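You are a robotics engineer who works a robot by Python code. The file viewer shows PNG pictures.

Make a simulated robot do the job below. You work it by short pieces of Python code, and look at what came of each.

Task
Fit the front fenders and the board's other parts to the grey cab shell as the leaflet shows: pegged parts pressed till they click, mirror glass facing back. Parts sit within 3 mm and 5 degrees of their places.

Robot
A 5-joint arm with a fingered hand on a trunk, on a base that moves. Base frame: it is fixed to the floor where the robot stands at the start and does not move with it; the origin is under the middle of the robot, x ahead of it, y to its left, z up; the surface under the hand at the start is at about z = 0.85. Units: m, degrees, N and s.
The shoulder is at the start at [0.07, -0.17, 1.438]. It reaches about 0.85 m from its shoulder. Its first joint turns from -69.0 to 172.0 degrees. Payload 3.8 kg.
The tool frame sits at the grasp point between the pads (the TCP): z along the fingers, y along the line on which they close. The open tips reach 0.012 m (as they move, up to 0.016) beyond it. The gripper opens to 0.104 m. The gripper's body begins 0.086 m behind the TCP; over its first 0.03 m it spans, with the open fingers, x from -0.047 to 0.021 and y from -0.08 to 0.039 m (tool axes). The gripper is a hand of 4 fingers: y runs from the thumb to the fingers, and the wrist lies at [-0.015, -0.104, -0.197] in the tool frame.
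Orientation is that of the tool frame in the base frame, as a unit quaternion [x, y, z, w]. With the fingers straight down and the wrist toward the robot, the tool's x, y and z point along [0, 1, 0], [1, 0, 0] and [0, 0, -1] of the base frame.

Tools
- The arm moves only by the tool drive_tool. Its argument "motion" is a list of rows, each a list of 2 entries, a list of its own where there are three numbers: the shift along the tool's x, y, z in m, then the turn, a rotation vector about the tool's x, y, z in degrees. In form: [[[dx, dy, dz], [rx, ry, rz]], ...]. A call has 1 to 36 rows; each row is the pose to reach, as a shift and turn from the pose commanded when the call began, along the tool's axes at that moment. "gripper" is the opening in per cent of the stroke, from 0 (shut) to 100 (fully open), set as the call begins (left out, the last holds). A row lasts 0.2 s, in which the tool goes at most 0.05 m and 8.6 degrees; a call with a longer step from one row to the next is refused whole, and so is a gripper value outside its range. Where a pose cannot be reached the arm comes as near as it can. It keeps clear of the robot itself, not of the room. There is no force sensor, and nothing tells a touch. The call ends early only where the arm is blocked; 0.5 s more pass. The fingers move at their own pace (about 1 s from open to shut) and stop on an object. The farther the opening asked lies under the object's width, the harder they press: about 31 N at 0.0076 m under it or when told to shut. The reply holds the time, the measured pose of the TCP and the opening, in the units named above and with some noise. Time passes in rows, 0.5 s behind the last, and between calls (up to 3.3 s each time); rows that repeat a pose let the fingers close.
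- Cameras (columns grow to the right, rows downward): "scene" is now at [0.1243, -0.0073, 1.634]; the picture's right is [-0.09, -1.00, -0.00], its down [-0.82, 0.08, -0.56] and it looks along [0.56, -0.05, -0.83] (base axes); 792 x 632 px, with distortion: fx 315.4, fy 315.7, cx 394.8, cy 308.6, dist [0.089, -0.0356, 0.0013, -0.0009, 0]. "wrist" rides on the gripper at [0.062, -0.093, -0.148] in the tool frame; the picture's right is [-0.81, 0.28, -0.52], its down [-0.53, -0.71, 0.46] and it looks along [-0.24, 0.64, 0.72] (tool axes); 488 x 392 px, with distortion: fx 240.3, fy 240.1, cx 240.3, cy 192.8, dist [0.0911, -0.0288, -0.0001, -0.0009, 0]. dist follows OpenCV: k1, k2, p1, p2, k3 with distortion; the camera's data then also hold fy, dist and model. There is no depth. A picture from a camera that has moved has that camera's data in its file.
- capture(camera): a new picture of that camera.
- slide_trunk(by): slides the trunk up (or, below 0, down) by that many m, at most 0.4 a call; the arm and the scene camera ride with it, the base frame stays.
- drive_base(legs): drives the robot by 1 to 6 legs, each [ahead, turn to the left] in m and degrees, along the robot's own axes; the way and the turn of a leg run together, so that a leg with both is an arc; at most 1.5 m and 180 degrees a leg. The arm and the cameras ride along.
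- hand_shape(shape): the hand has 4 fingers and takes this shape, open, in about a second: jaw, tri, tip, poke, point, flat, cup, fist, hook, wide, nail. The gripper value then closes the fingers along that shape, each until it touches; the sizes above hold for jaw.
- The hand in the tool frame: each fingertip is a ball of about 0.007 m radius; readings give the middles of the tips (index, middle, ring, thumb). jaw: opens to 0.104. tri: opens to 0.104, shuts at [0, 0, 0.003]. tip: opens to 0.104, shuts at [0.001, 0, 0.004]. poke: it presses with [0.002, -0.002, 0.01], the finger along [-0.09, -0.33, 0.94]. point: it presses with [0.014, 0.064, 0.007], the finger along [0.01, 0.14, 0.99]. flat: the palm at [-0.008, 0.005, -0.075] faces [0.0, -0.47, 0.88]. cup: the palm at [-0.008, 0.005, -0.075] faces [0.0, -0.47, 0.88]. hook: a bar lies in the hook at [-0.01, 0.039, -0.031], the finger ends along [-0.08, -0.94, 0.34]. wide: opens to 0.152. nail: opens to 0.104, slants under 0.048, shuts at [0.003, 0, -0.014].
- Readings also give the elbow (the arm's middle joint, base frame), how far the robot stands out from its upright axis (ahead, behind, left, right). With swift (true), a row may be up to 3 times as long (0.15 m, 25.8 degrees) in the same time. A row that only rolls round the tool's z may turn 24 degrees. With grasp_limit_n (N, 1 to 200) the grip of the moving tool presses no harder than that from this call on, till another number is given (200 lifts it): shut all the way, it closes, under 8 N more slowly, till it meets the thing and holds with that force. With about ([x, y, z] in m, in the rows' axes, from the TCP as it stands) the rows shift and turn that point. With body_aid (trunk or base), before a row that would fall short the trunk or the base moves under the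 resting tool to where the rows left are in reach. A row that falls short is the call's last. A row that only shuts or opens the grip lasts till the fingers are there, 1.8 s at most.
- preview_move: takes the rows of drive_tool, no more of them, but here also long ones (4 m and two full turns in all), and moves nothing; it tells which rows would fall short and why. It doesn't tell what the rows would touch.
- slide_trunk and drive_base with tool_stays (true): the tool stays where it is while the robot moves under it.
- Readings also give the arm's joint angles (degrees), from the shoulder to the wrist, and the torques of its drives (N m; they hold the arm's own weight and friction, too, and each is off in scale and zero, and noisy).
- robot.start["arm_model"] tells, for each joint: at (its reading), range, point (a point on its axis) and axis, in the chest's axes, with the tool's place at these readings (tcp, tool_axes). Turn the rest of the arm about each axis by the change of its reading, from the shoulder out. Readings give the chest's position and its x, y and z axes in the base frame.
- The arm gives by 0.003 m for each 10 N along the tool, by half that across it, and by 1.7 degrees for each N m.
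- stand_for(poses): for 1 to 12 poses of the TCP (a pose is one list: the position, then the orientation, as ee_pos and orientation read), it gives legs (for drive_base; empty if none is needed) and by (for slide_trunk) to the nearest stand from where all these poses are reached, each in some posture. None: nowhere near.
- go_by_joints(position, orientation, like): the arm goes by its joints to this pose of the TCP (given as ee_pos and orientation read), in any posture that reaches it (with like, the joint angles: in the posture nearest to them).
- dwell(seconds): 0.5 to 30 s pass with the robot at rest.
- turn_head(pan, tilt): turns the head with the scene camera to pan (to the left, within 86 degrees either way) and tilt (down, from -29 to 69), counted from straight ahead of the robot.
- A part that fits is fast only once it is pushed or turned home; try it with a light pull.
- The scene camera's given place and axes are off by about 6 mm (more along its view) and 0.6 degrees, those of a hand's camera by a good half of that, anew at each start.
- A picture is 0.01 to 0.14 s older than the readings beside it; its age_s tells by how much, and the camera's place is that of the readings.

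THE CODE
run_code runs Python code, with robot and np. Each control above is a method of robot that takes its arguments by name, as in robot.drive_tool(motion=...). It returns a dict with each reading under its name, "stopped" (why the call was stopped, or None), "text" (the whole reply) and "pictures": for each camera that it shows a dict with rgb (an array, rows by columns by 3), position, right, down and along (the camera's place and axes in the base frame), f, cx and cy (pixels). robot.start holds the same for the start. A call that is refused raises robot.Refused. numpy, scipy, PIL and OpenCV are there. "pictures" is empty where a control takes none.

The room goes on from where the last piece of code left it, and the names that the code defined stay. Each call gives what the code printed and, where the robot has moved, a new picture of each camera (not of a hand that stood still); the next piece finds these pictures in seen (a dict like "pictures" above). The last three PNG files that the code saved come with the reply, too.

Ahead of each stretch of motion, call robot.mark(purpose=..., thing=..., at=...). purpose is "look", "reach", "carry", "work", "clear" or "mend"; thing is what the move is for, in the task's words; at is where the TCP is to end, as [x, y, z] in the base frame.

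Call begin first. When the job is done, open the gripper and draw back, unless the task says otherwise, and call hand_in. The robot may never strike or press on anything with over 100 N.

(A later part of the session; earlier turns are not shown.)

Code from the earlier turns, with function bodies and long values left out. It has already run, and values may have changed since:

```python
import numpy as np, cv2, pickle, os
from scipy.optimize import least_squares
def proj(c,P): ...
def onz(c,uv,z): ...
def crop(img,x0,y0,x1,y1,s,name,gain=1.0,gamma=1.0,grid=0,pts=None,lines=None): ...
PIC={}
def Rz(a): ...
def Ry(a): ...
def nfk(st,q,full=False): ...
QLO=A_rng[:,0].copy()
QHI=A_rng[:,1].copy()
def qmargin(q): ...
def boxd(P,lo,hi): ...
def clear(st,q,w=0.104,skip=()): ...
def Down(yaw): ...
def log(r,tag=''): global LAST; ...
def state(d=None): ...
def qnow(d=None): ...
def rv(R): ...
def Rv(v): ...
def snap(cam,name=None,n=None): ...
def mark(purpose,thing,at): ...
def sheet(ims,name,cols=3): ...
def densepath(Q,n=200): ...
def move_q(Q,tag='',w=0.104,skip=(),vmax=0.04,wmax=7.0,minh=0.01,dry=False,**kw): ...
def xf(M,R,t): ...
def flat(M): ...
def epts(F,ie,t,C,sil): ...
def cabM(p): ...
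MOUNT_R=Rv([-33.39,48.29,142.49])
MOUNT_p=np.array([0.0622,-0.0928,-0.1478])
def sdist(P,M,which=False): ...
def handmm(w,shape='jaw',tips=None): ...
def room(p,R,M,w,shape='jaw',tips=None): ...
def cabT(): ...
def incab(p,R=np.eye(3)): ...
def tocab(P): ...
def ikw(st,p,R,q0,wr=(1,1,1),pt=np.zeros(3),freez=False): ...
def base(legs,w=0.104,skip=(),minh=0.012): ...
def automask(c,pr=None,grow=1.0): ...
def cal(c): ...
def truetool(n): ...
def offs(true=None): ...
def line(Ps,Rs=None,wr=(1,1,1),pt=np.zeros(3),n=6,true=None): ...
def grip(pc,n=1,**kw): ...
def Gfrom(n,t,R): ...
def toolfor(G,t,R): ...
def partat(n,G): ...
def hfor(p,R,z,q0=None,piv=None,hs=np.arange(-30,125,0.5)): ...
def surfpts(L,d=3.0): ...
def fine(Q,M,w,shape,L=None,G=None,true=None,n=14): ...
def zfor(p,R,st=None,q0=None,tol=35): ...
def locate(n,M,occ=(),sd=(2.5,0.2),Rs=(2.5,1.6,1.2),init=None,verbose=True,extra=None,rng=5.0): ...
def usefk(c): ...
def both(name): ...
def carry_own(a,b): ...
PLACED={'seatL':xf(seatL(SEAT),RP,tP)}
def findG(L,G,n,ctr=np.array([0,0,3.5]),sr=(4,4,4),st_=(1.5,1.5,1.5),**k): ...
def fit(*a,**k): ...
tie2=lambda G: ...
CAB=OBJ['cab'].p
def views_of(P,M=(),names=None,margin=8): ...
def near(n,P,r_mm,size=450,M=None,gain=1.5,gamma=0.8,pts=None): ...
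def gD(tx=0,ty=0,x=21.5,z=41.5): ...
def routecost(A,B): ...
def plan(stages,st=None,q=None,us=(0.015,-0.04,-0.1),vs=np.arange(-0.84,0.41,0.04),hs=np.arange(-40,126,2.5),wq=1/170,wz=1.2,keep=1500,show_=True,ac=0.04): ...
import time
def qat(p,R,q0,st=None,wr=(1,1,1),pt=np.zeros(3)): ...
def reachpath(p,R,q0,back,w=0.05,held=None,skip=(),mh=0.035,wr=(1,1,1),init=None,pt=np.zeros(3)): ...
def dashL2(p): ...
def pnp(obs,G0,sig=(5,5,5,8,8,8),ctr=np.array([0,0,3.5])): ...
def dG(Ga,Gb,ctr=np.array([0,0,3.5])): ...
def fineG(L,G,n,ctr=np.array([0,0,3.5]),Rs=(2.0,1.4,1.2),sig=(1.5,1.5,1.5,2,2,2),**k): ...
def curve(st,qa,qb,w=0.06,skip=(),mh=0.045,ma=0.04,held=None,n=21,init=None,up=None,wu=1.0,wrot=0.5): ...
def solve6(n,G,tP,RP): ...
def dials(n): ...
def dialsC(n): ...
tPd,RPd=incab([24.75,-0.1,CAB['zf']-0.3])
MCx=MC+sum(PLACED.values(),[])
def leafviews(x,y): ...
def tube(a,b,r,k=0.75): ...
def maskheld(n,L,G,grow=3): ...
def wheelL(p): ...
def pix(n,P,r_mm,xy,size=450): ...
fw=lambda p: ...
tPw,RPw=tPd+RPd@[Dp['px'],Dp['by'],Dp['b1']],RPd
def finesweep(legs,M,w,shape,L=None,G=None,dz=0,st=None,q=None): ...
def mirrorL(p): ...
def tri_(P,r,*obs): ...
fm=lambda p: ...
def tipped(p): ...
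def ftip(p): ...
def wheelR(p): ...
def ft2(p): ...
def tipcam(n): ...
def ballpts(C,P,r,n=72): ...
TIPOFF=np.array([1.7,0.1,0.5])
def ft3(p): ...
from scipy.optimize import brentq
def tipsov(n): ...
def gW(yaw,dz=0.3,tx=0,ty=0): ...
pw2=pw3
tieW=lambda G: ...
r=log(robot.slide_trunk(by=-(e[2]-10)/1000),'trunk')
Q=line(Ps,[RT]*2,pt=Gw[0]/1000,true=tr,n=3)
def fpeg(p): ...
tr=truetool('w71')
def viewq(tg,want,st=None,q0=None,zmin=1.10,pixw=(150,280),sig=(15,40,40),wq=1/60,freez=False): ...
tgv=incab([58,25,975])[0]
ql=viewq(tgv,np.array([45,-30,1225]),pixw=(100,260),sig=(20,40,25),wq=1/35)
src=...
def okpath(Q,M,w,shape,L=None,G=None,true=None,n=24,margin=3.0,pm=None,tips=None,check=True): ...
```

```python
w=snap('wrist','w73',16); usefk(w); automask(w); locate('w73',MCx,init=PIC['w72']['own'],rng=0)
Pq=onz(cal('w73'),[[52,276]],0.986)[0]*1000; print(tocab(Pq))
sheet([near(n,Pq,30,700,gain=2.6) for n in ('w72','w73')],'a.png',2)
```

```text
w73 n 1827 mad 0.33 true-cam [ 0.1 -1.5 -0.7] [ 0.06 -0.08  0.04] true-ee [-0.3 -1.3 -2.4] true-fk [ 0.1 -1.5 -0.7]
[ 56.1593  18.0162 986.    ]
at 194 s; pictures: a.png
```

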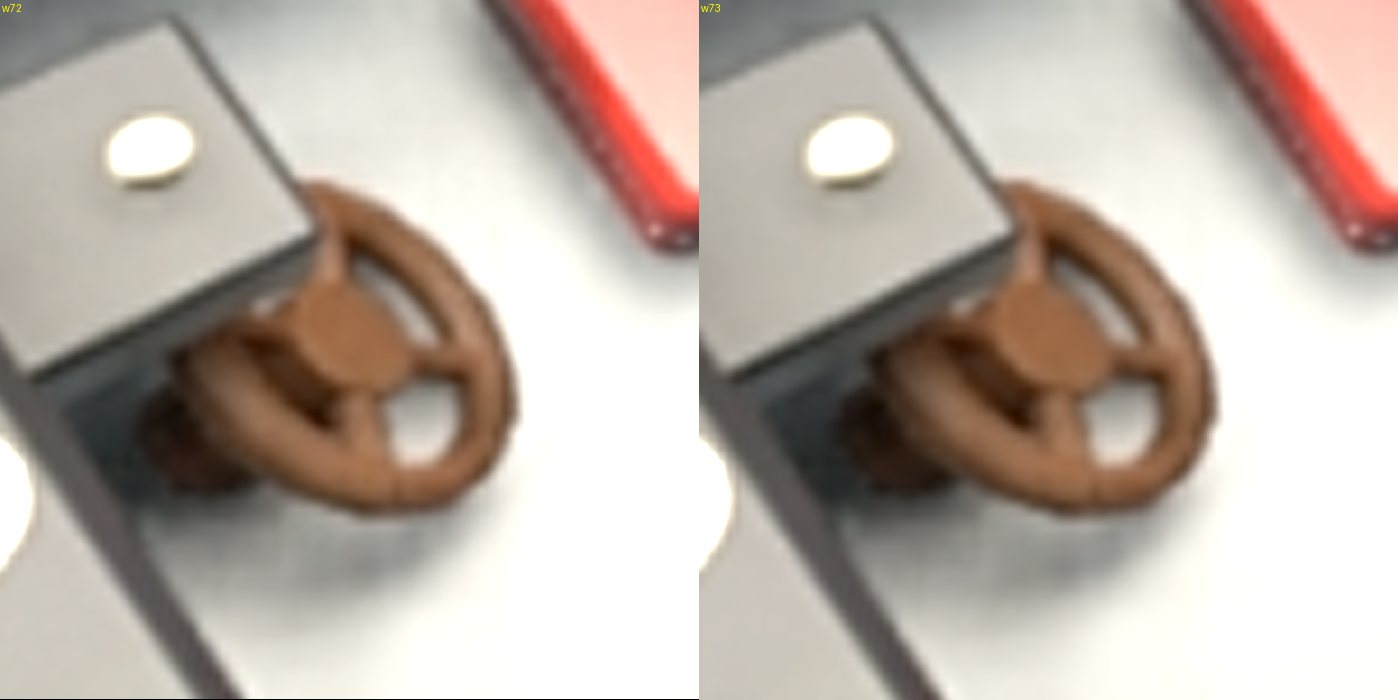

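```python
def wheelF(p):
    q=dict(pw2); q.update(zc=p['hl'],H=p['hl']+p['ht'],rh=p['rh'],R=p['R'],r=p['r']); return wheelL(q)
def tipped(p):
    th=brentq(lambda a:-(p['R']-p['rh'])*np.sin(a)+p['hl']*np.cos(a)-p['r'],0.2,1.5)+np.radians(p['dt']); z=p['zb']+p['rh']*np.sin(th)+p['hl']*np.cos(th)
    c,R=incab([p['x'],p['y'],z],Rz(p['az'])@Ry(np.degrees(th))@Rz(p['spin'])); tipped.th=np.degrees(th); tipped.c=c; return c-R@[0,0,p['hl']],R
def ft4(p): t,R=tipped(p); return xf(wheelF(p),R,t)
c=cal('w73'); obs=[((0,0,15.2),(350,337)),((0,0,1),(198,437)),((15,0,13.8),(335,215)),((0,-15,13.8),(475,360)),((-15,0,13.8),(372,470)),((0,15,13.8),(228,335))]
p4=dict(x=56,y=18,az=10,spin=45,dt=0,zb=972.2,hl=13.8,ht=1.4,rh=6.6,R=16.0,r=2.3); ks=['x','y','az','spin','dt']
def f(x):
    p={**p4,**dict(zip(ks,x))}; t,R=tipped(p); return np.r_[np.concatenate([proj(c,(t+R@np.array(P))/1000)[0]-pix('w73',Pq,30,uv,700) for P,uv in obs]),x[4]/3]
o=least_squares(f,[p4[k] for k in ks]); print(o.x,o.fun.round(1)); p4.update(zip(ks,o.x))
p4=fit(ft4,p4,dict(x=1,y=1,az=4,spin=4,dt=3,hl=1,ht=0.5,rh=0.3),['w73'],Rs=(2,1.5,1.2),step=0.8,occ=MCx); ft4(p4); print(tipped.th,tocab(tipped.c))
near('w73',Pq,30,800,gain=2.6,M=ft4(p4)+MCx).save('a.png')
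print(flat(PLACED['seatL'])[0].__len__(),tocab(flat(PLACED['seatL'])[0]).min(0),tocab(flat(PLACED['seatL'])[0]).max(0),tocab(flat(PLACED['seatR'])[0]).min(0),tocab(flat(PLACED['seatR'])[0]).max(0))
```

```text
[56.3477 18.3756 -7.8747 74.8359  4.1608] [ 1.7  0.   1.2 -1.1 -1.4 -0.6 -0.2  0.7  0.8  2.4 -1.9 -1.3  1.4]
x=56.18(0.07) y=18.59(0.11) az=-2.95(0.56) spin=71.99(1.40) dt=2.41(1.07) hl=13.99(0.49) ht=1.10(0.17) rh=6.63(0.12)
   w73:n138/0.27
50.74609011231775 [ 56.1816  18.5908 986.187 ]
48 [ 81.5663  11.733  972.6645] [ 121.3032   51.8269 1050.6875] [ 81.6497 -52.3601 972.4361] [ 121.4008  -12.2521 1050.459 ]
at 194 s; pictures: a.png
```

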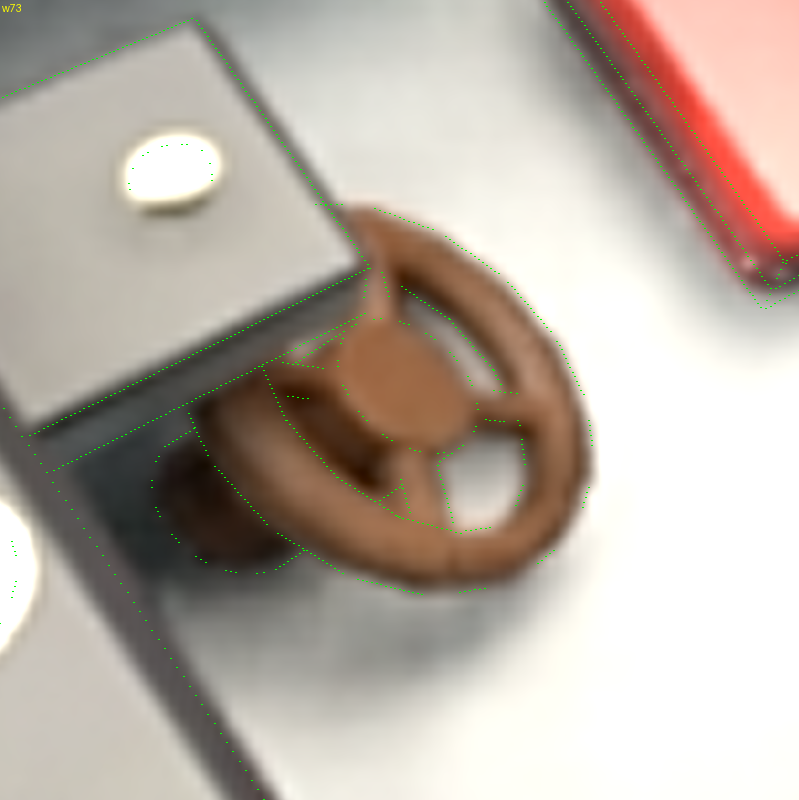

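```python
pw2.update(zc=13.9,H=15.1); Lw=wheelL(pw2); rc=np.array([0,0,13.9])
tT,RT_=tipped(p4); cT=tipped.c.copy(); tT=cT-RT_@rc
def gW(yaw,dz=0.3,tx=0,ty=0):
    Rt=Down(yaw)@Rv([tx,ty,0]); pt=np.array([0,0,pw2['zc']+dz])-Rt@(np.array([0.1,0.0,3.7])+TIPOFF); return (-Rt.T@pt,Rt.T)
MCk=[p for p in MCx if p['solid']]
res=[]
for phi in (-10,0,9,18):
    for ty in (-45,-40,-35,-30,-25,-20):
        G=gW(90-phi-p4['spin'],dz=1.0,ty=ty); p,R=toolfor(G,tT,RT_); r=room(p*1000,R,MCk,42,'tip'); k=min(r,key=r.get)
        row=[]
        for y in (-20,0,20,40,60,80):
            G2=gW(y,dz=1.0,ty=ty); p2,R2=toolfor(G2,tPw+[0,0,1.5],RPd); r2=room(p2*1000,R2,MCk,32,'tip'); k2=min(r2,key=r2.get); row.append('%d:%s %.0f'%(y,k2[:3],r2[k2]))
        print(phi,ty,{a:b for a,b in r.items() if b<6},row if phi==0 else '')
```

```text
-10 -45 {'index': -3.0, 'middle': 5.3, 'thumb': 4.5} 
-10 -40 {'index': -2.4, 'thumb': 4.5, 'wrist': 2.4} 
-10 -35 {'index': -1.0, 'ring': 1.5, 'thumb': 4.4, 'palm': -4.1, 'wrist': -7.1} 
-10 -30 {'index': 0.1, 'ring': -2.5, 'thumb': 4.4, 'palm': -13.2, 'wrist': -14.5} 
-10 -25 {'index': 1.0, 'ring': -7.7, 'thumb': 4.4, 'palm': -16.6, 'wrist': -21.9} 
-10 -20 {'index': 2.1, 'middle': 4.6, 'ring': -10.1, 'thumb': 0.8, 'palm': -13.2, 'wrist': -27.1} 
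0 -45 {'index': 1.7} ['-20:thu 1', '0:thu -11', '20:thu -16', '40:thu -3', '60:pal -2', '80:ind -12']
0 -40 {'index': 2.5, 'ring': 4.3, 'palm': 4.0} ['-20:thu 1', '0:thu -11', '20:thu -12', '40:thu -0', '60:pal -0', '80:ind -12']
0 -35 {'index': 3.5, 'ring': -1.3, 'palm': -2.0} ['-20:thu 0', '0:thu -11', '20:thu -8', '40:thu 2', '60:pal 2', '80:ind -10']
0 -30 {'index': 4.6, 'ring': -7.1, 'palm': -8.3, 'wrist': -3.1} ['-20:thu -1', '0:thu -11', '20:thu -3', '40:thu 2', '60:thu 2', '80:ind -7']
0 -25 {'index': 5.9, 'ring': -10.5, 'palm': -17.0, 'wrist': -12.9} ['-20:thu -2', '0:thu -7', '20:thu 2', '40:thu 2', '60:thu 2', '80:ind -1']
0 -20 {'middle': 1.5, 'ring': -10.9, 'palm': -14.2, 'wrist': -20.6} ['-20:thu -3', '0:thu -2', '20:thu 2', '40:thu 2', '60:thu 2', '80:ind 4']
9 -45 {'index': 3.8, 'middle': 4.1, 'ring': 5.6} 
9 -40 {'index': 4.3, 'middle': 4.8, 'ring': -0.0, 'palm': 0.4} 
9 -35 {'index': 4.4, 'middle': 5.4, 'ring': -5.8, 'palm': -4.9} 
9 -30 {'index': 4.4, 'ring': -9.8, 'palm': -9.9, 'wrist': 4.9} 
9 -25 {'index': 4.4, 'middle': 3.1, 'ring': -11.4, 'palm': -13.2, 'wrist': -5.1} 
9 -20 {'index': 4.4, 'middle': -2.8, 'ring': -12.8, 'palm': -18.9, 'wrist': -13.9} 
18 -45 {'index': -1.5, 'middle': 0.1, 'ring': 2.0, 'palm': 4.1} 
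18 -40 {'index': -0.4, 'middle': 1.3, 'ring': -3.7, 'palm': -2.1} 
18 -35 {'index': 0.8, 'middle': 2.3, 'ring': -7.9, 'palm': -7.1} 
18 -30 {'index': 1.0, 'middle': 3.7, 'ring': -10.9, 'palm': -10.6} 
18 -25 {'index': 1.1, 'middle': 0.0, 'ring': -12.7, 'palm': -11.2, 'wrist': 1.5} 
18 -20 {'index': 1.1, 'middle': -4.1, 'ring': -12.8, 'palm': -17.6, 'wrist': -7.5}
at 194 s; pictures: none, as the robot has not moved
```

```python
for phi in (3,6):
  for ty in (-45,-42):
    G=gW(90-phi-p4['spin'],dz=1.0,ty=ty); p,R=toolfor(G,tT,RT_); print(phi,ty,{a:b for a,b in room(p*1000,R,MCk,40,'tip').items() if b<12})
G=gW(90-4-p4['spin'],dz=1.0,ty=-43); pk,Rk=toolfor(G,tT,RT_)
for k in (0,90,180,270):
  for d in (-3,3):
    p2,R2=toolfor(G,tPw+[0,0,1.5],RPd@Rz(k+d)); print(k+d,np.degrees(np.arctan2(R2[1,1],R2[0,1])).round(0),{a:b for a,b in room(p2*1000,R2,MCk,32,'tip').items() if b<12})
for k in (180,270):
    try: S=plan([dict(poses=[(pk,Rk,0,'pick')],ws=0.2,zmax=1.35),dict(poses=[(*toolfor(G,tPw,RPd@Rz(k)),0,'place %d'%k)],ws=0.2,zmax=1.42)])
    except AssertionError: print(k,'none')
```

```text
3 -45 {'index': 2.5, 'middle': 6.8, 'ring': 8.5, 'thumb': 9.5, 'palm': 9.5}
3 -42 {'index': 3.0, 'middle': 7.0, 'ring': 5.1, 'thumb': 9.5, 'palm': 5.4}
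6 -45 {'index': 3.9, 'middle': 5.5, 'ring': 7.0, 'thumb': 10.6, 'palm': 8.2}
6 -42 {'index': 4.4, 'middle': 5.7, 'ring': 3.7, 'thumb': 10.6, 'palm': 4.1}
-3 10.0 {'thumb': -16.9}
3 16.0 {'thumb': -16.9}
87 100.0 {'index': -6.0, 'middle': -9.2, 'ring': 7.6, 'thumb': 11.5}
93 106.0 {'index': -3.3, 'middle': -6.5, 'ring': 5.5}
177 -170.0 {'index': 1.1}
183 -164.0 {'index': 1.1}
267 -80.0 {'index': 11.6, 'thumb': 6.0, 'palm': 5.1}
273 -74.0 {'index': 9.9, 'thumb': 4.3, 'palm': 4.5}
cost 3.44
  pick           u 0.020 v -0.28 h   2 z 1.233 q [-45. 136.  93.  53.  72.] sens [-2.1 -1.   0.8] arm 0.054 [[0.0, 7.51]]
  place 180      u -0.100 v -0.48 h  32 z 1.239 q [-56. 132.  66.  99. -27.] sens [-1.7 -1.2  0.5] arm 0.062 [[0.0, 56.93], [-0.24, 0.0], [0.0, -26.93]]
cost 5.07
  pick           u 0.020 v -0.28 h   2 z 1.233 q [-45. 136.  93.  53.  72.] sens [-2.1 -1.   0.8] arm 0.054 [[0.0, 7.51]]
  place 270      u 0.015 v 0.04 h  18 z 1.409 q [ 18.  56.  52. -99.  46.] sens [-3.7  0.8  1.2] arm 0.071 [[0.0, 88.33], [0.32, 0.0], [0.0, -73.33]]
at 194 s; pictures: none, as the robot has not moved
```

```python
Gw0=gW(90-5-p4['spin'],dz=1.0,ty=-45); pk,Rk=toolfor(Gw0,tT,RT_); SPw=surfpts(Lw,3)
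def heldpts(L,G):
    A,B,_,_,_=flat([p for p in L if p['solid']]); return np.concatenate([np.linspace(a,b,max(2,int(np.linalg.norm(a-b)/3))) for a,b in zip(A,B)])@G[1].T+G[0]
HP=heldpts(Lw,Gw0); Rc_=cabT()[0]; Mw_=xf(Lw,RT_,tT)
def rm(d,w,held):
    p=pk*1000+Rc_@np.array(d,float); r=room(p,Rk,MCk,w,'tip')
    if held: r['part']=round(float(sdist(p+HP@Rk.T,[q for q in MCk if abs(q['z'][1]-972.32)>0.1]).min()),1)
    else: r['wheel']=min(room(p,Rk,Mw_,w,'tip').values())
    k=min(r,key=r.get); return '%s %.1f'%(k[:4],r[k])
print('in')
for z in (0,8,16,24,32,40,55,70): print(z,[rm((x,0,z),42,False) for x in (0,2,4,6,9)])
print('out')
for z in (2,10,18,26,34,45,60): print(z,[rm((x,y,z),30,True) for x,y in ((0,0),(3,-10),(3,-20),(5,-22),(3,-26),(6,-26),(3,-30))])
try: S=plan([dict(poses=[(pk,Rk,0,'pick')],ws=0.2,zmax=1.35),dict(poses=[(*toolfor(Gw0,tPw,RPd@Rz(180)),0,'place')],ws=0.2,zmax=1.42)],vs=np.array([-5.]))
except AssertionError: print('none')
print(hfor(pk,Rk,state()[3],[-45,136,93,53,72]))
```

```text
in
0 ['whee 3.8', 'whee 3.9', 'ring 3.7', 'ring 1.8', 'ring -1.2']
8 ['inde 3.5', 'inde 4.7', 'ring 5.2', 'ring 3.3', 'ring 0.5']
16 ['inde 0.6', 'inde 2.1', 'inde 3.8', 'ring 4.8', 'ring 1.9']
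24 ['inde -1.0', 'inde 0.8', 'inde 2.7', 'inde 4.6', 'ring 3.5']
32 ['inde -1.0', 'inde 0.8', 'inde 2.7', 'inde 4.6', 'ring 5.4']
40 ['inde 2.1', 'inde 3.4', 'inde 4.9', 'inde 6.5', 'ring 6.8']
55 ['inde 15.7', 'inde 16.2', 'inde 16.9', 'inde 17.8', 'ring 16.7']
70 ['inde 27.8', 'ring 26.6', 'ring 24.7', 'ring 23.0', 'ring 20.3']
out
2 ['inde 0.8', 'inde 0.2', 'inde 0.2', 'ring 1.7', 'inde 0.2', 'ring 0.7', 'inde 0.2']
10 ['part -4.1', 'part -0.9', 'inde 0.6', 'inde 2.6', 'inde 0.6', 'ring 2.3', 'inde 0.6']
18 ['part -5.0', 'part -1.7', 'inde 0.8', 'inde 2.8', 'inde 1.0', 'ring 3.9', 'inde 1.1']
26 ['part -3.5', 'part -1.1', 'inde 0.6', 'inde 2.8', 'inde 1.0', 'inde 4.0', 'inde 2.2']
34 ['part -4.8', 'inde 0.7', 'inde 0.7', 'inde 2.8', 'inde 2.5', 'inde 5.1', 'inde 4.5']
45 ['part -0.4', 'part 5.6', 'inde 7.4', 'inde 8.7', 'inde 8.5', 'inde 10.2', 'part 10.0']
60 ['part 12.5', 'part 16.8', 'part 17.6', 'part 19.1', 'part 17.6', 'part 19.9', 'part 17.6']
none
[(np.float64(1.5243301901720874), array([-43.9955, 137.3139,  94.5125,  50.0537,  72.219 ]))]
at 194 s; pictures: none, as the robot has not moved
```

```python
def closest(p,R,M,w,shape,k=4):
    H,N=handmm(w,shape); P=p+H[:,:3]@R.T; d,wh=sdist(P,M,True); d=d-H[:,3]; seen_=set()
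    for i in np.argsort(d):
        if N[i] in seen_: continue
        seen_.add(N[i]); print('  ',N[i],H[i].round(0),'cab',tocab(P[i]).round(0),'d %.1f'%d[i],'obj',tocab(flat([M[wh[i]]])[0]).min(0).round(0),tocab(flat([M[wh[i]]])[0]).max(0).round(0))
        if len(seen_)>=k: break
print(Rk.round(2)); closest(pk*1000,Rk,MCk,40,'tip'); closest(pk*1000+Rc_@[5,-22,10],Rk,MCk,30,'tip')
```

```text
[[-0.99  0.12 -0.11]
 [ 0.12  0.99 -0.06]
 [ 0.1  -0.07 -0.99]]
   index [  5.  34. -20.   8.] cab [  60.   53. 1009.] d 3.4 obj [  33.   20. 1007.] [  54.   44. 1018.]
   middle [ -7.  36. -45.   8.] cab [  75.   55. 1032.] d 6.0 obj [ -0.  69. 909.] [ 140.   75. 1029.]
   ring [-28.  32. -58.   9.] cab [  96.   51. 1043.] d 7.5 obj [112.  13. 988.] [ 121.   50. 1039.]
   palm [-29.  24. -86.  16.] cab [ 100.   44. 1071.] d 8.6 obj [ 113.   22. 1037.] [ 120.   41. 1051.]
   index [  5.  31. -20.   8.] cab [  65.   29. 1019.] d 2.6 obj [  33.   20. 1007.] [  54.   44. 1018.]
   ring [-28.  32. -58.   9.] cab [ 101.   29. 1053.] d 3.2 obj [ 113.   22. 1037.] [ 120.   41. 1051.]
   palm [-29.  24. -86.  16.] cab [ 105.   22. 1081.] d 13.6 obj [ 134.  -74. 1075.] [ 140.   75. 1085.]
   middle [ -7.  22. -26.   8.] cab [  77.   19. 1025.] d 15.4 obj [  33.   20. 1007.] [  54.   44. 1018.]
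at 194 s; pictures: none, as the robot has not moved
```

```python
src='''
def heldpts(L,G,d=3.0,nmax=90):
    A,B,_,_,_=flat([p for p in L if p['solid']]); P=np.concatenate([np.linspace(a,b,max(2,int(np.linalg.norm(a-b)/d))) for a,b in zip(A,B)])
    if len(P)>nmax:
        k=[0]; dd=np.linalg.norm(P-P[0],axis=1)
        for i in range(nmax-1): k.append(dd.argmax()); dd=np.minimum(dd,np.linalg.norm(P-P[k[-1]],axis=1))
        P=P[k]
    return P@G[1].T+G[0]
def sdfast(P,M,cut):
    D=np.full(len(P),float(cut))
    for p in M:
        if not p['solid']: continue
        q=(P-p['t'])@p['R']; lo=np.r_[p['poly'].min(0),p['z'][0]]; hi=np.r_[p['poly'].max(0),p['z'][1]]; d=boxd(q,lo,hi); k=d<D
        if not k.any(): continue
        if len(p['poly'])==4 and abs(np.prod(hi[:2]-lo[:2])-0.5*abs(np.sum(p['poly'][:,0]*np.roll(p['poly'][:,1],-1)-p['poly'][:,1]*np.roll(p['poly'][:,0],-1))))<1e-6: D[k]=d[k]
        else: D[k]=np.minimum(D[k],sdist(P[k],[p]))
    return D
def finecurve(qa,qb,M,w,shape,HP=None,true=None,st=None,mh=8.0,mp=6.0,n=21,inits=None,slope=0.35,wrot=0.5,tipsM=None):
    """joint path from qa to qb that keeps the hand mh mm, and the held points mp mm, from the model M where the ends allow it"""
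    s_,q0,dp,dR=offs(true); st=s_ if st is None else st; H,N=handmm(w,shape)
    if HP is not None: H=np.r_[H,np.c_[HP,np.zeros(len(HP))]]
    mg=np.r_[np.full(len(N),mh),np.full(len(H)-len(N),mp)]; t=np.linspace(0,1,n)[:,None]; qa=np.array(qa,float); qb=np.array(qb,float); K=4
    def Q(x,t=t): return qa+(qb-qa)*t+sum(np.sin((k+1)*np.pi*t)*x[...,None,5*k:5*k+5] for k in range(K))
    def cl(QQ):
        S=np.broadcast_to(st,QQ.shape[:-1]+(4,)); P,R=nfk(S,QQ); P=(P+dp)*1000; R=dR@R; W=P[...,None,:]+np.einsum('...ij,kj->...ki',R,H[:,:3])
        return sdfast(W.reshape(-1,3),M,mh+40).reshape(W.shape[:-1])-H[:,3],P,R,clear(S,QQ,0.02,('cab','parts'))[1]
    d0,P0,_,a0=cl(Q(np.zeros(5*K))); Ln=np.linalg.norm(np.diff(P0,axis=0),axis=1).sum(); lim=np.minimum(mg,np.minimum(d0[0]+slope*Ln*t,d0[-1]+slope*Ln*(1-t))); la=min(0.035,a0[0],a0[-1])
    def F(X,k):
        QQ=Q(X); d,P,R,a=cl(QQ); B=len(X); v=np.maximum(0,lim-d); g=np.stack([np.linalg.norm(v[...,i:i+8],axis=-1) for i in range(0,len(H),8)],-1)
        return np.concatenate([x.reshape(B,-1) for x in (np.diff(QQ,axis=1)/6,np.diff(P,axis=1)/12,np.diff(P,2,axis=1)/4,wrot*np.diff(R,axis=1)/0.1,g/k,np.maximum(0,la-a)*500,np.maximum(0,4-np.minimum(QQ-QLO,QHI-QQ)))],1)
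    best=None
    for via in (inits or [None]):
        x=np.zeros(5*K)
        if via is not None:
            T=densepath([qa]+list(via)+[qb],n)-(qa+(qb-qa)*t); x=np.linalg.lstsq(np.concatenate([np.sin((k+1)*np.pi*t) for k in range(K)],1),T,rcond=None)[0].ravel()
        for k in (4,1.5):
            def J(x): r=F(np.r_[x[None],x[None]+0.02*np.eye(5*K)],k); return (r[1:]-r[0]).T/0.02
            o=least_squares(lambda x:F(x[None],k)[0],x,jac=J,max_nfev=14,x_scale=2.); x=o.x
        if best is None or o.cost<best.cost: best=o
    return list(Q(best.x,np.linspace(0,1,21)[1:,None]))
def qtrue(p,R,q0,true,wr=(1,1,1),pt=np.zeros(3),st=None):
    s_,_,dp,dR=offs(true); st=s_ if st is None else st; q=ikw(st,p-dp,dR.T@R,q0,wr,pt); qtrue.err=rv(R.T@dR@nfk(st,q)[1]); return q
def cabpath(Q,true=None):
    st,q0,dp,dR=offs(true); print([tocab((nfk(st,q)[0]+dp)*1000).round(0).tolist() for q in Q[::max(1,len(Q)//8)]])
'''
open('/workdir/lib30.py','w').write(src); exec(src)
hh=hfor(pk,Rk,state()[3],[-45,136,93,53,72]); legs=[[0,hh[0][0]-state()[2]]]; assert finesweep(legs,MCx,2,'tip')>8
mark('mend','steering wheel',pk); base(legs,w=0.01,skip=('cab',)); zz=zfor(pk,Rk,q0=hh[0][1]); print(zz,state())
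both('74'); locate('w74',MCx,init=carry_own('w73','w74')); tr=truetool('w74')
qg=qtrue(pk,Rk,hh[0][1],tr); print(qg,qtrue.err)
qa=qtrue(pk+Rc_@[0.005,0,0.045],Rk,qg,tr); qv=qtrue(pk+Rc_@[0.005,-0.01,0.11],Rk,qg,tr)
t0=time.time(); Q=finecurve(qnow(),qa,MCk,42,'tip',true=tr,inits=[[qv]],mh=12); print(time.time()-t0); okpath(Q,MCk,42,'tip',true=tr,margin=6); cabpath(Q,tr)
```

```text
fine sweep {'hand': 20.2}
{'hand': 0.221, 'arm': 0.173, 'umax': 0.02, 'end': array([ 0.0196, -0.2775,  1.5243,  1.2274])}
base None [ 0.021  -0.2763  1.3658  1.2277]
(np.float64(1.2287805116320465), array([-44.1537, 137.2879,  94.5839,  49.9437,  71.9843]), np.float64(-0.7286981721619371)) [ 0.021  -0.2763  1.3658  1.2277]
w74 n 1534 mad 0.47 true-cam [-0.5 -1.5 -2.1] [-0.41  0.05 -0.1 ] true-ee [-0.4 -0.  -1.4] true-fk [-0.5 -1.5 -2.1]
[-43.6106 137.3235  94.8826  49.9184  72.1173] [ 0.2665 -0.2138  0.1008]
11.611579895019531
room {'index': (9.3, 1.0), 'middle': (19.4, 0.74), 'ring': (11.7, 0.78), 'thumb': (18.7, 0.13)} qm 6.8
[[166.0, 11.0, 1116.0], [152.0, 13.0, 1114.0], [137.0, 15.0, 1112.0], [123.0, 17.0, 1109.0], [110.0, 18.0, 1103.0], [100.0, 19.0, 1094.0], [91.0, 19.0, 1083.0], [83.0, 19.0, 1070.0], [75.0, 19.0, 1057.0], [68.0, 19.0, 1043.0]]
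at 195 s; pictures: scene, wrist
```

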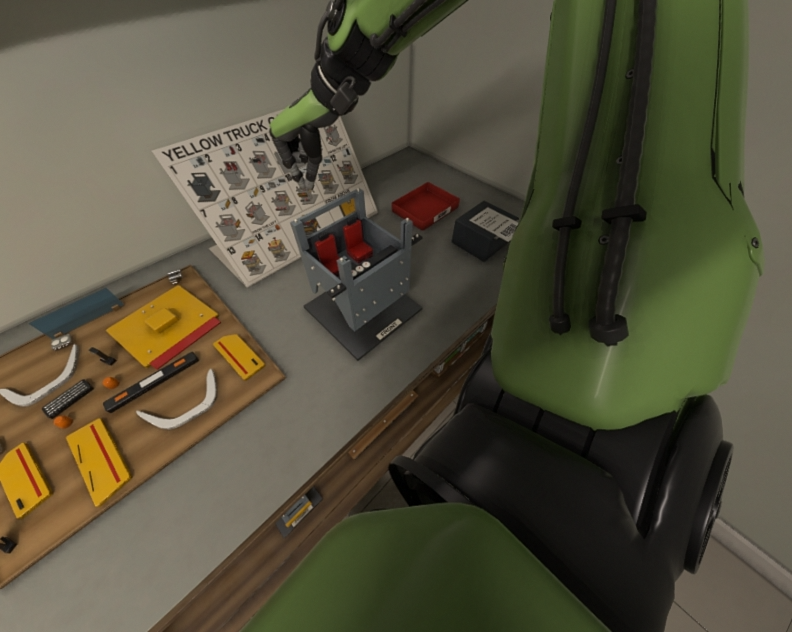

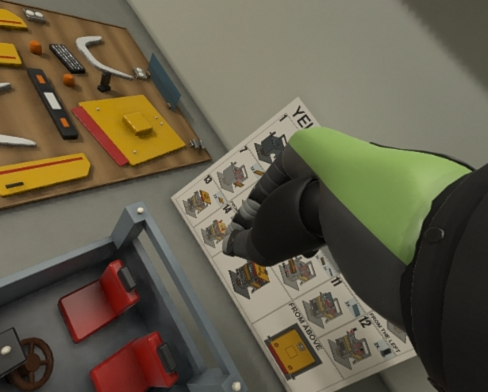

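```python
move_q(Q,'into cab',w=0.042,skip=('cab',),vmax=0.022,wmax=6,gripper=41); both('75'); locate('w75',MCx,init=carry_own('w74','w75')); tr=truetool('w75')
p5=fit(ft4,p4,dict(x=1,y=1,az=3,spin=3,dt=2),['w73','w75'],Rs=(2,1.5,1.2),step=0.8,occ=MCx); ft4(p5); print(tipped.th,tocab(tipped.c))
print(tocab(tr[0]*1000),tocab(pk*1000)); closest(tr[0]*1000,tr[1],MCk,42,'tip')
sheet([near('w75',cT,45,700,gain=2.6),near('w75',cT,45,700,gain=2.6,M=ft4(p5)+MCx,pts=tipsov('w75'))],'a.png',2)
```

```text
11 rows {'hand': 0.174, 'at': 0.99, 'arm': 0.1, 'self': 0.236, 'qm': 6.8} every row is in reach
t 197.7 stop None | st [ 0.0206 -0.2767  1.3658  1.2277] q [-39.1 138.1  92.4  57.2  75.5] 
  tcp [ 0.4837 -0.5748  1.0374] y [ 0.1119  0.9929 -0.0411] z [-0.1182 -0.0278 -0.9926] w 0.0406 tip
w75 n 1900 mad 0.42 true-cam [ 0.5 -0.8 -1.6] [ 0.23 -0.19 -0.06] true-ee [ 2.2  1.1 -1.4] true-fk [ 0.5 -0.8 -1.6]
x=56.20(0.05) y=18.63(0.08) az=-2.90(0.50) spin=71.65(1.24) dt=2.35(0.26)
   w73:n138/0.28 w75:n87/0.43
50.691658450739105 [ 56.1954  18.6257 986.1933]
[  64.979    19.555  1035.9614] [ 59.1646  18.4856 990.8202]
   index [ 2. 28.  4.  7.] cab [  65.   48. 1031.] d 10.4 obj [  33.   20. 1007.] [  54.   44. 1018.]
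   ring [-26.  30. -30.   8.] cab [  98.   47. 1062.] d 12.3 obj [ 113.   22. 1037.] [ 120.   41. 1051.]
   thumb [  2. -29.   3.   7.] cab [  60.   -9. 1034.] d 19.5 obj [ 15. -56. 978.] [  34.   56. 1026.]
   palm [-29.  24. -86.  16.] cab [ 106.   42. 1117.] d 25.8 obj [ 126.   60. 1028.] [ 140.   75. 1085.]
at 198 s; pictures: scene, wrist, a.png
```

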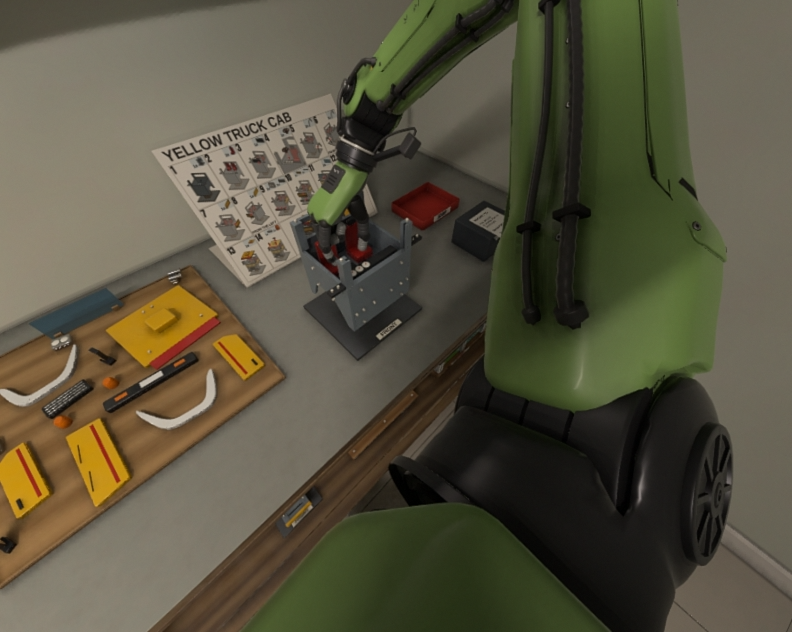

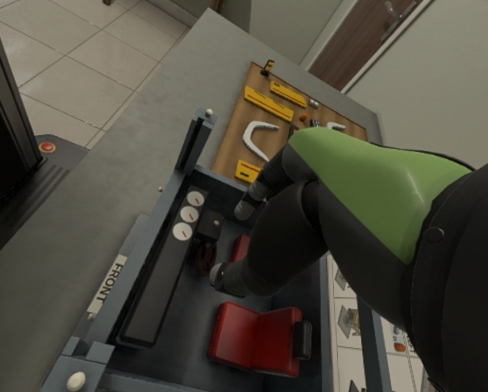

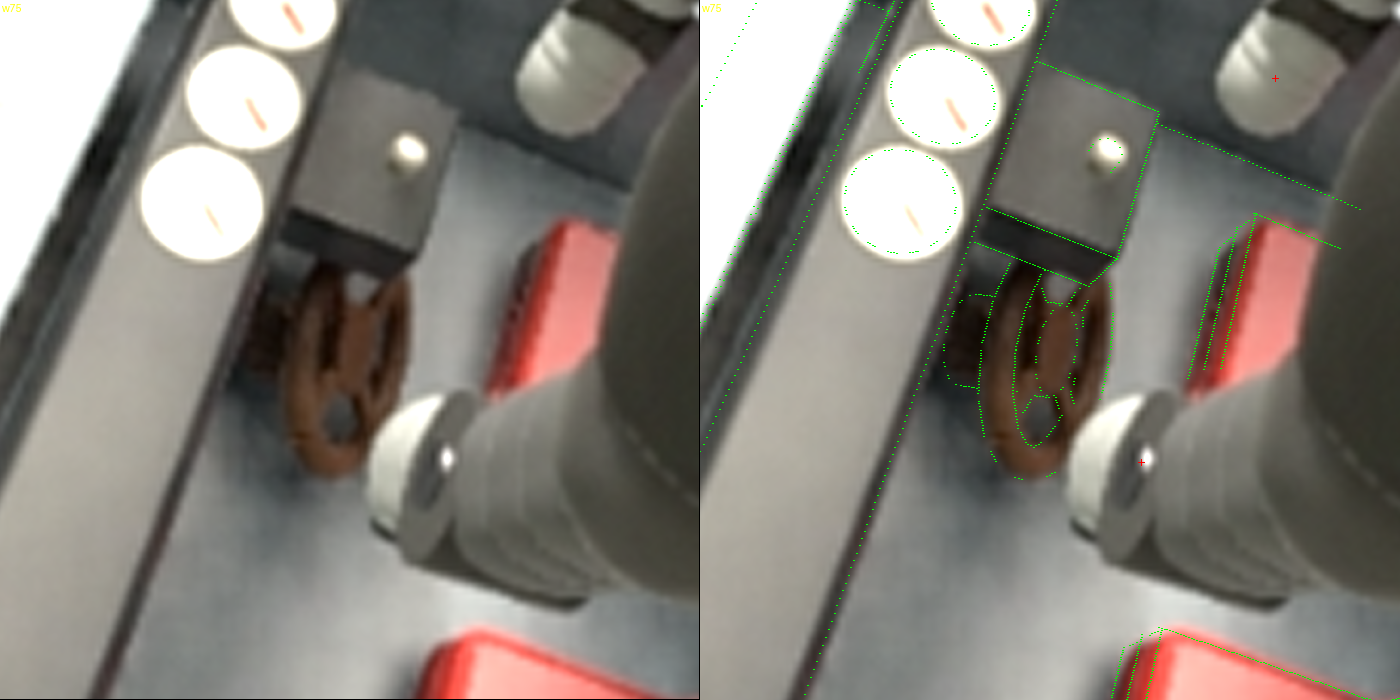

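```python
p4=p5; tT,RT_=tipped(p4); cT=tipped.c.copy(); tT=cT-RT_@rc; Mw_=xf(Lw,RT_,tT); nT=RT_[:,2]
Gw0=gW(90-5-p4['spin'],dz=1.5,ty=-45); pk,Rk=toolfor(Gw0,tT,RT_); pt_=(np.array([0.1,0,3.7])+TIPOFF)/1000
qg=qtrue(pk,Rk,qg,tr,wr=(2,0.5,2),pt=pt_); print(qtrue.err); qv=qtrue(pk+Rc_@[0.004,0,0.02],Rk,qg,tr)
Q=finecurve(qnow(),qg,MCk+Mw_,41,'tip',true=tr,inits=[[qv]],mh=6); okpath(Q,MCk+Mw_,41,'tip',true=tr,margin=2.5); cabpath(Q,tr)
move_q(Q,'down',w=0.042,skip=('cab',),vmax=0.008); both('76'); locate('w76',MCx+Mw_,init=carry_own('w75','w76'),rng=3); tr=truetool('w76')
Rg=RT_@Rz(90-5-p4['spin']); tp=tipsov('w76')[[0,3]]; print((tp-cT)@Rg)
Gm=fineG(Lw,Gfrom('w76',tT,RT_),'w76',sig=(1,1,1,1,1,1),occ=MCx)
sheet([near('w76',cT,45,700,gain=2.8),near('w76',cT,45,700,gain=2.8,M=Mw_+MCx,pts=tp)],'a.png',2)
```

```text
[-0.0195  0.2608 -0.0076]
room {'index': (3.3, 1.0), 'middle': (5.9, 0.87), 'ring': (5.8, 0.83), 'thumb': (3.5, 1.0), 'palm': (8.4, 1.0)} qm 8.8
[[65.0, 20.0, 1034.0], [66.0, 19.0, 1030.0], [67.0, 20.0, 1026.0], [68.0, 20.0, 1021.0], [68.0, 20.0, 1017.0], [67.0, 20.0, 1013.0], [66.0, 20.0, 1009.0], [66.0, 20.0, 1004.0], [65.0, 19.0, 999.0], [62.0, 19.0, 994.0]]
8 rows {'hand': 0.128, 'at': 0.99, 'arm': 0.058, 'self': 0.242, 'qm': 8.8} every row is in reach
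t 199.7 stop None | st [ 0.0194 -0.2762  1.3658  1.2275] q [-44.1 137.8  94.   51.1  72.4] 
  tcp [ 0.479  -0.5767  0.9938] y [ 0.1121  0.9912 -0.07  ] z [-0.1144 -0.0571 -0.9918] w 0.0406 tip
w76 n 1793 mad 0.33 true-cam [ 1.5 -0.8 -1.2] [ 0.3  -0.13  0.01] true-ee [ 1.3  1.3 -1.9] true-fk [ 1.5 -0.8 -1.2]
[[ 27.3383   0.9329   1.7702]
 [-29.2616   0.8785   1.999 ]]
tx=0.11(0.35) ty=0.43(0.55) tz=-0.25(0.80) rx=0.26(0.85) ry=0.49(0.57) rz=-0.44(0.79)
   w76:n65/0.39
   change in hand: at ctr [ 0.1  0.4 -0.2] deg [ 0.3  0.5 -0.4]
at 200 s; pictures: scene, wrist, a.png
```

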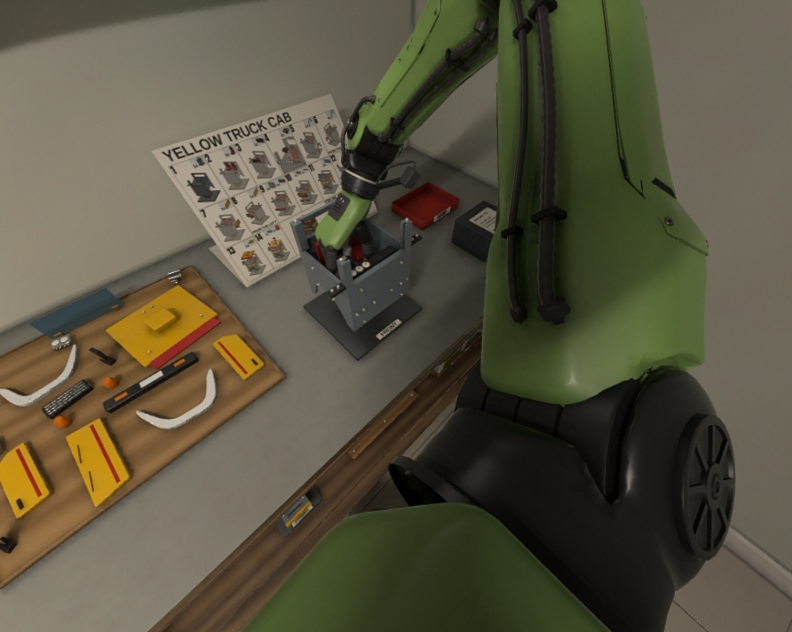

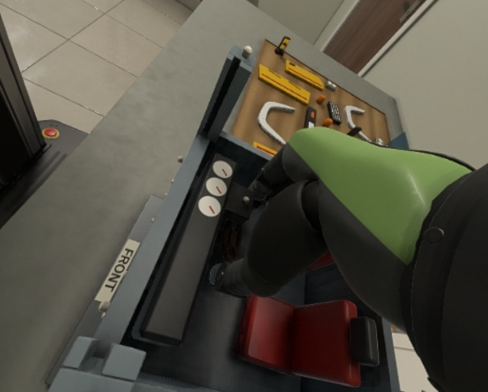

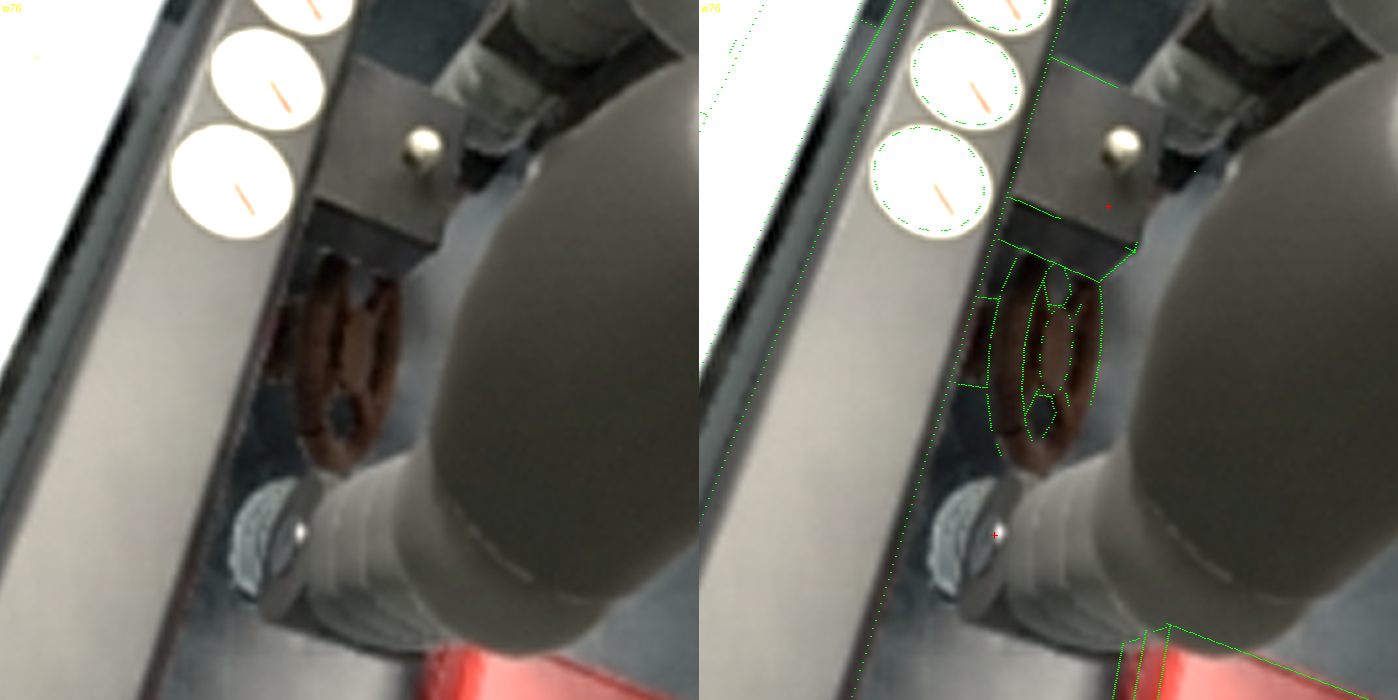

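```python
grip(0,grasp_limit_n=4); both('77'); locate('w77',MCx,init=carry_own('w76','w77'),rng=0,sd=(0.8,0.1),occ=Mw_); tr=truetool('w77')
Gw=findG(Lw,Gfrom('w77',tT,RT_),'w77',sr=(2,2,2),st_=(1,1,1),occ=MCx); t,R=partat('w77',Gw); tp=tipsov('w77')[[0,3]]; print((tp-t-R@rc)@R@Rz(90-5-p4['spin']))
print(room(tr[0]*1000,tr[1],MCk,30,'tip',LAST['fingertips']))
sheet([near('w76',cT,40,650,gain=2.8),near('w77',cT,40,650,gain=2.8),near('w77',cT,40,650,gain=2.8,M=xf(Lw,R,t)+MCx,pts=tp)],'a.png',3)
```

```text
grip None 0.0297 [[0.0002, 0.0224, 0.0035], [-0.0098, -0.0038, -0.0514], [-0.0252, -0.0072, -0.0586], [0.0001, -0.0231, 0.0034]]
w77 n 1796 mad 0.35 true-cam [ 1.7 -1.1 -1.6] [ 0.08 -0.14 -0.03] true-ee [ 1.2  1.4 -2.1] true-fk [ 1.7 -1.1 -1.6]
tx=0.06(0.62) ty=-0.29(0.96) tz=-0.17(1.56) rx=-1.51(2.01) ry=0.94(1.07) rz=3.00(1.61)
   w77:n56/0.37
   change in hand: at ctr [ 0.6 -1.2  0.5] deg [-1.7 -2.   4.1]
[[ 22.3093   1.3985   0.6627]
 [-23.0242  -0.1374   4.2377]]
{'index': 0.4, 'middle': 7.0, 'ring': 7.3, 'thumb': 9.9, 'palm': 8.6, 'wrist': 32.3, 'cam': 47.4}
at 201 s; pictures: scene, wrist, a.png
```

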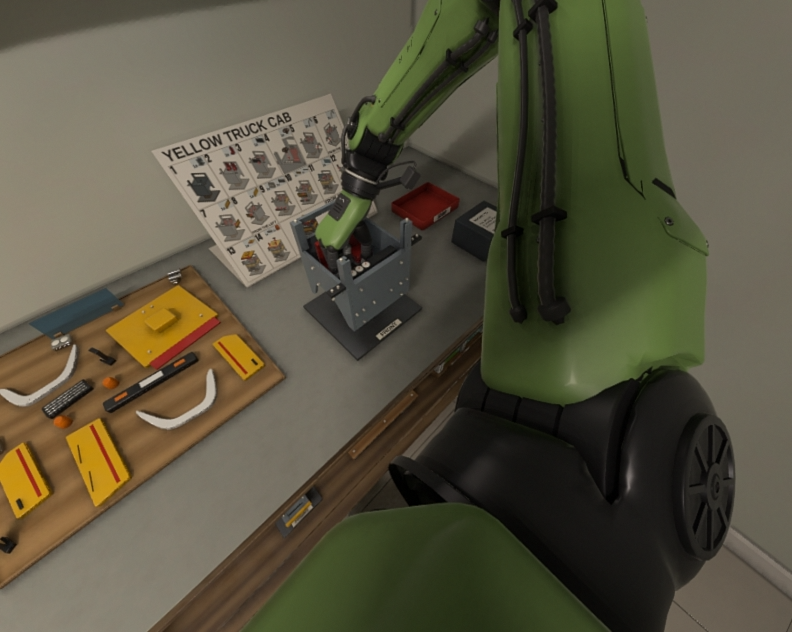

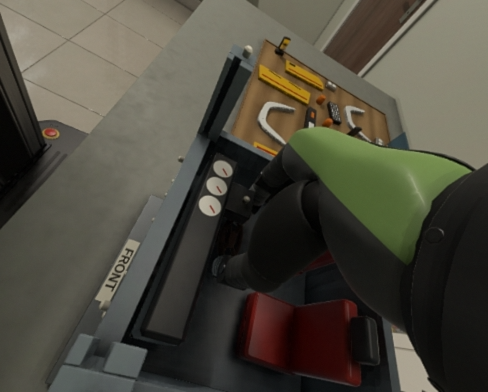

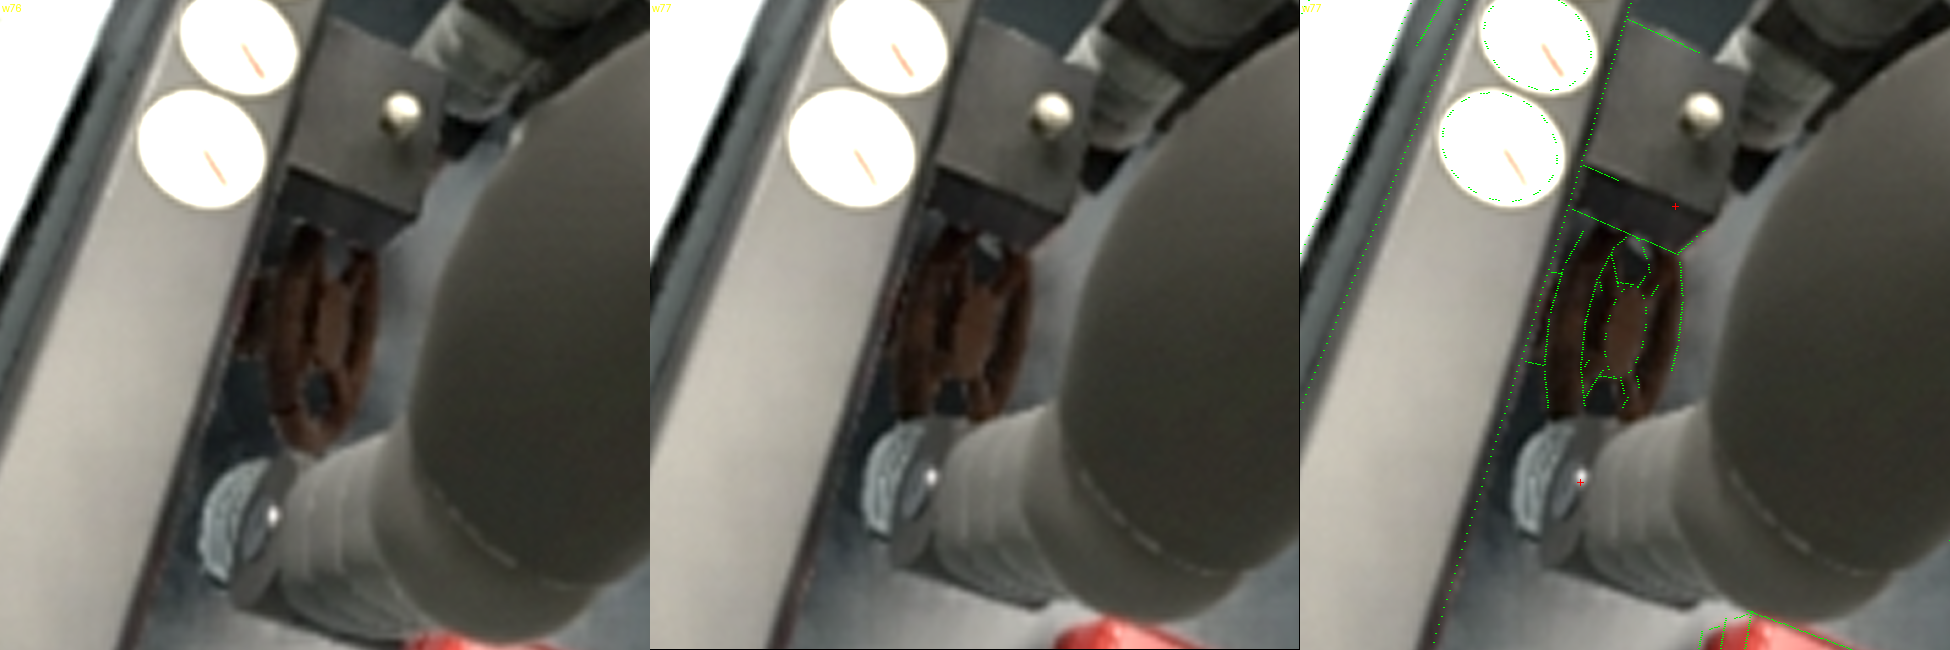

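```python
grip(38); both('78'); locate('w78',MCx,init=carry_own('w77','w78'),rng=0,sd=(0.8,0.1),occ=Mw_); tr=truetool('w78')
def refit(n,p):
    best=None
    for dx,daz in ((0,0),(-1.5,0),(-1.5,-6),(-1.5,6),(-3,0)):
        q=fit(ft4,{**p,'x':p['x']+dx,'az':p['az']+daz},dict(x=2,y=1.5,az=5,spin=3,dt=0.5),[n],Rs=(2.2,1.5,1.2),step=0.8,occ=MCx,verbose=False)
        m=fit.ms[0]; c=cal(n); e=((proj(c,epts(flat(ft4(q)),m['ie'],m['t'],c['position']*1000,m['sil'])/1000)-m['pt'])*m['n']).sum(1); s=(m['w']*np.exp(-e**2/0.3)).sum(); print(round(s,1),{k:round(q[k],1) for k in ('x','y','az','spin','dt')})
        if best is None or s>best[0]: best=(s,q)
    return best[1]
p5=refit('w78',p4); t5,R5=tipped(p5); c5=tipped.c.copy(); tp=tipsov('w78')[[0,3]]; print((tp-c5)@R5@Rz(85-p5['spin']))
sheet([near('w76',cT,40,650,gain=2.8),near('w78',cT,40,650,gain=2.8),near('w78',cT,40,650,gain=2.8,M=ft4(p5)+MCx,pts=tp)],'a.png',3)
```

```text
grip None 0.0385 [[-0.0001, 0.0271, 0.0047], [-0.009, -0.0036, -0.0479], [-0.025, -0.0065, -0.0555], [-0.0005, -0.0281, 0.0032]]
w78 n 1775 mad 0.34 true-cam [ 1.7 -1.  -1.5] [ 0.07 -0.14 -0.03] true-ee [ 1.2  1.4 -2. ] true-fk [ 1.7 -1.  -1.5]
42.1 {'x': 56.0, 'y': 18.3, 'az': -6.5, 'spin': 70.9, 'dt': 2.4}
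42.7 {'x': 56.0, 'y': 18.3, 'az': -6.5, 'spin': 71.0, 'dt': 2.4}
26.1 {'x': 55.7, 'y': 18.2, 'az': -8.9, 'spin': 70.7, 'dt': 2.5}
42.3 {'x': 55.9, 'y': 18.3, 'az': -6.1, 'spin': 70.8, 'dt': 2.4}
16.5 {'x': 51.9, 'y': 19.2, 'az': 1.5, 'spin': 71.9, 'dt': 2.6}
[[ 26.2992   0.6742  -0.1988]
 [-28.7359  -0.8509   4.0741]]
at 202 s; pictures: scene, wrist, a.png
```

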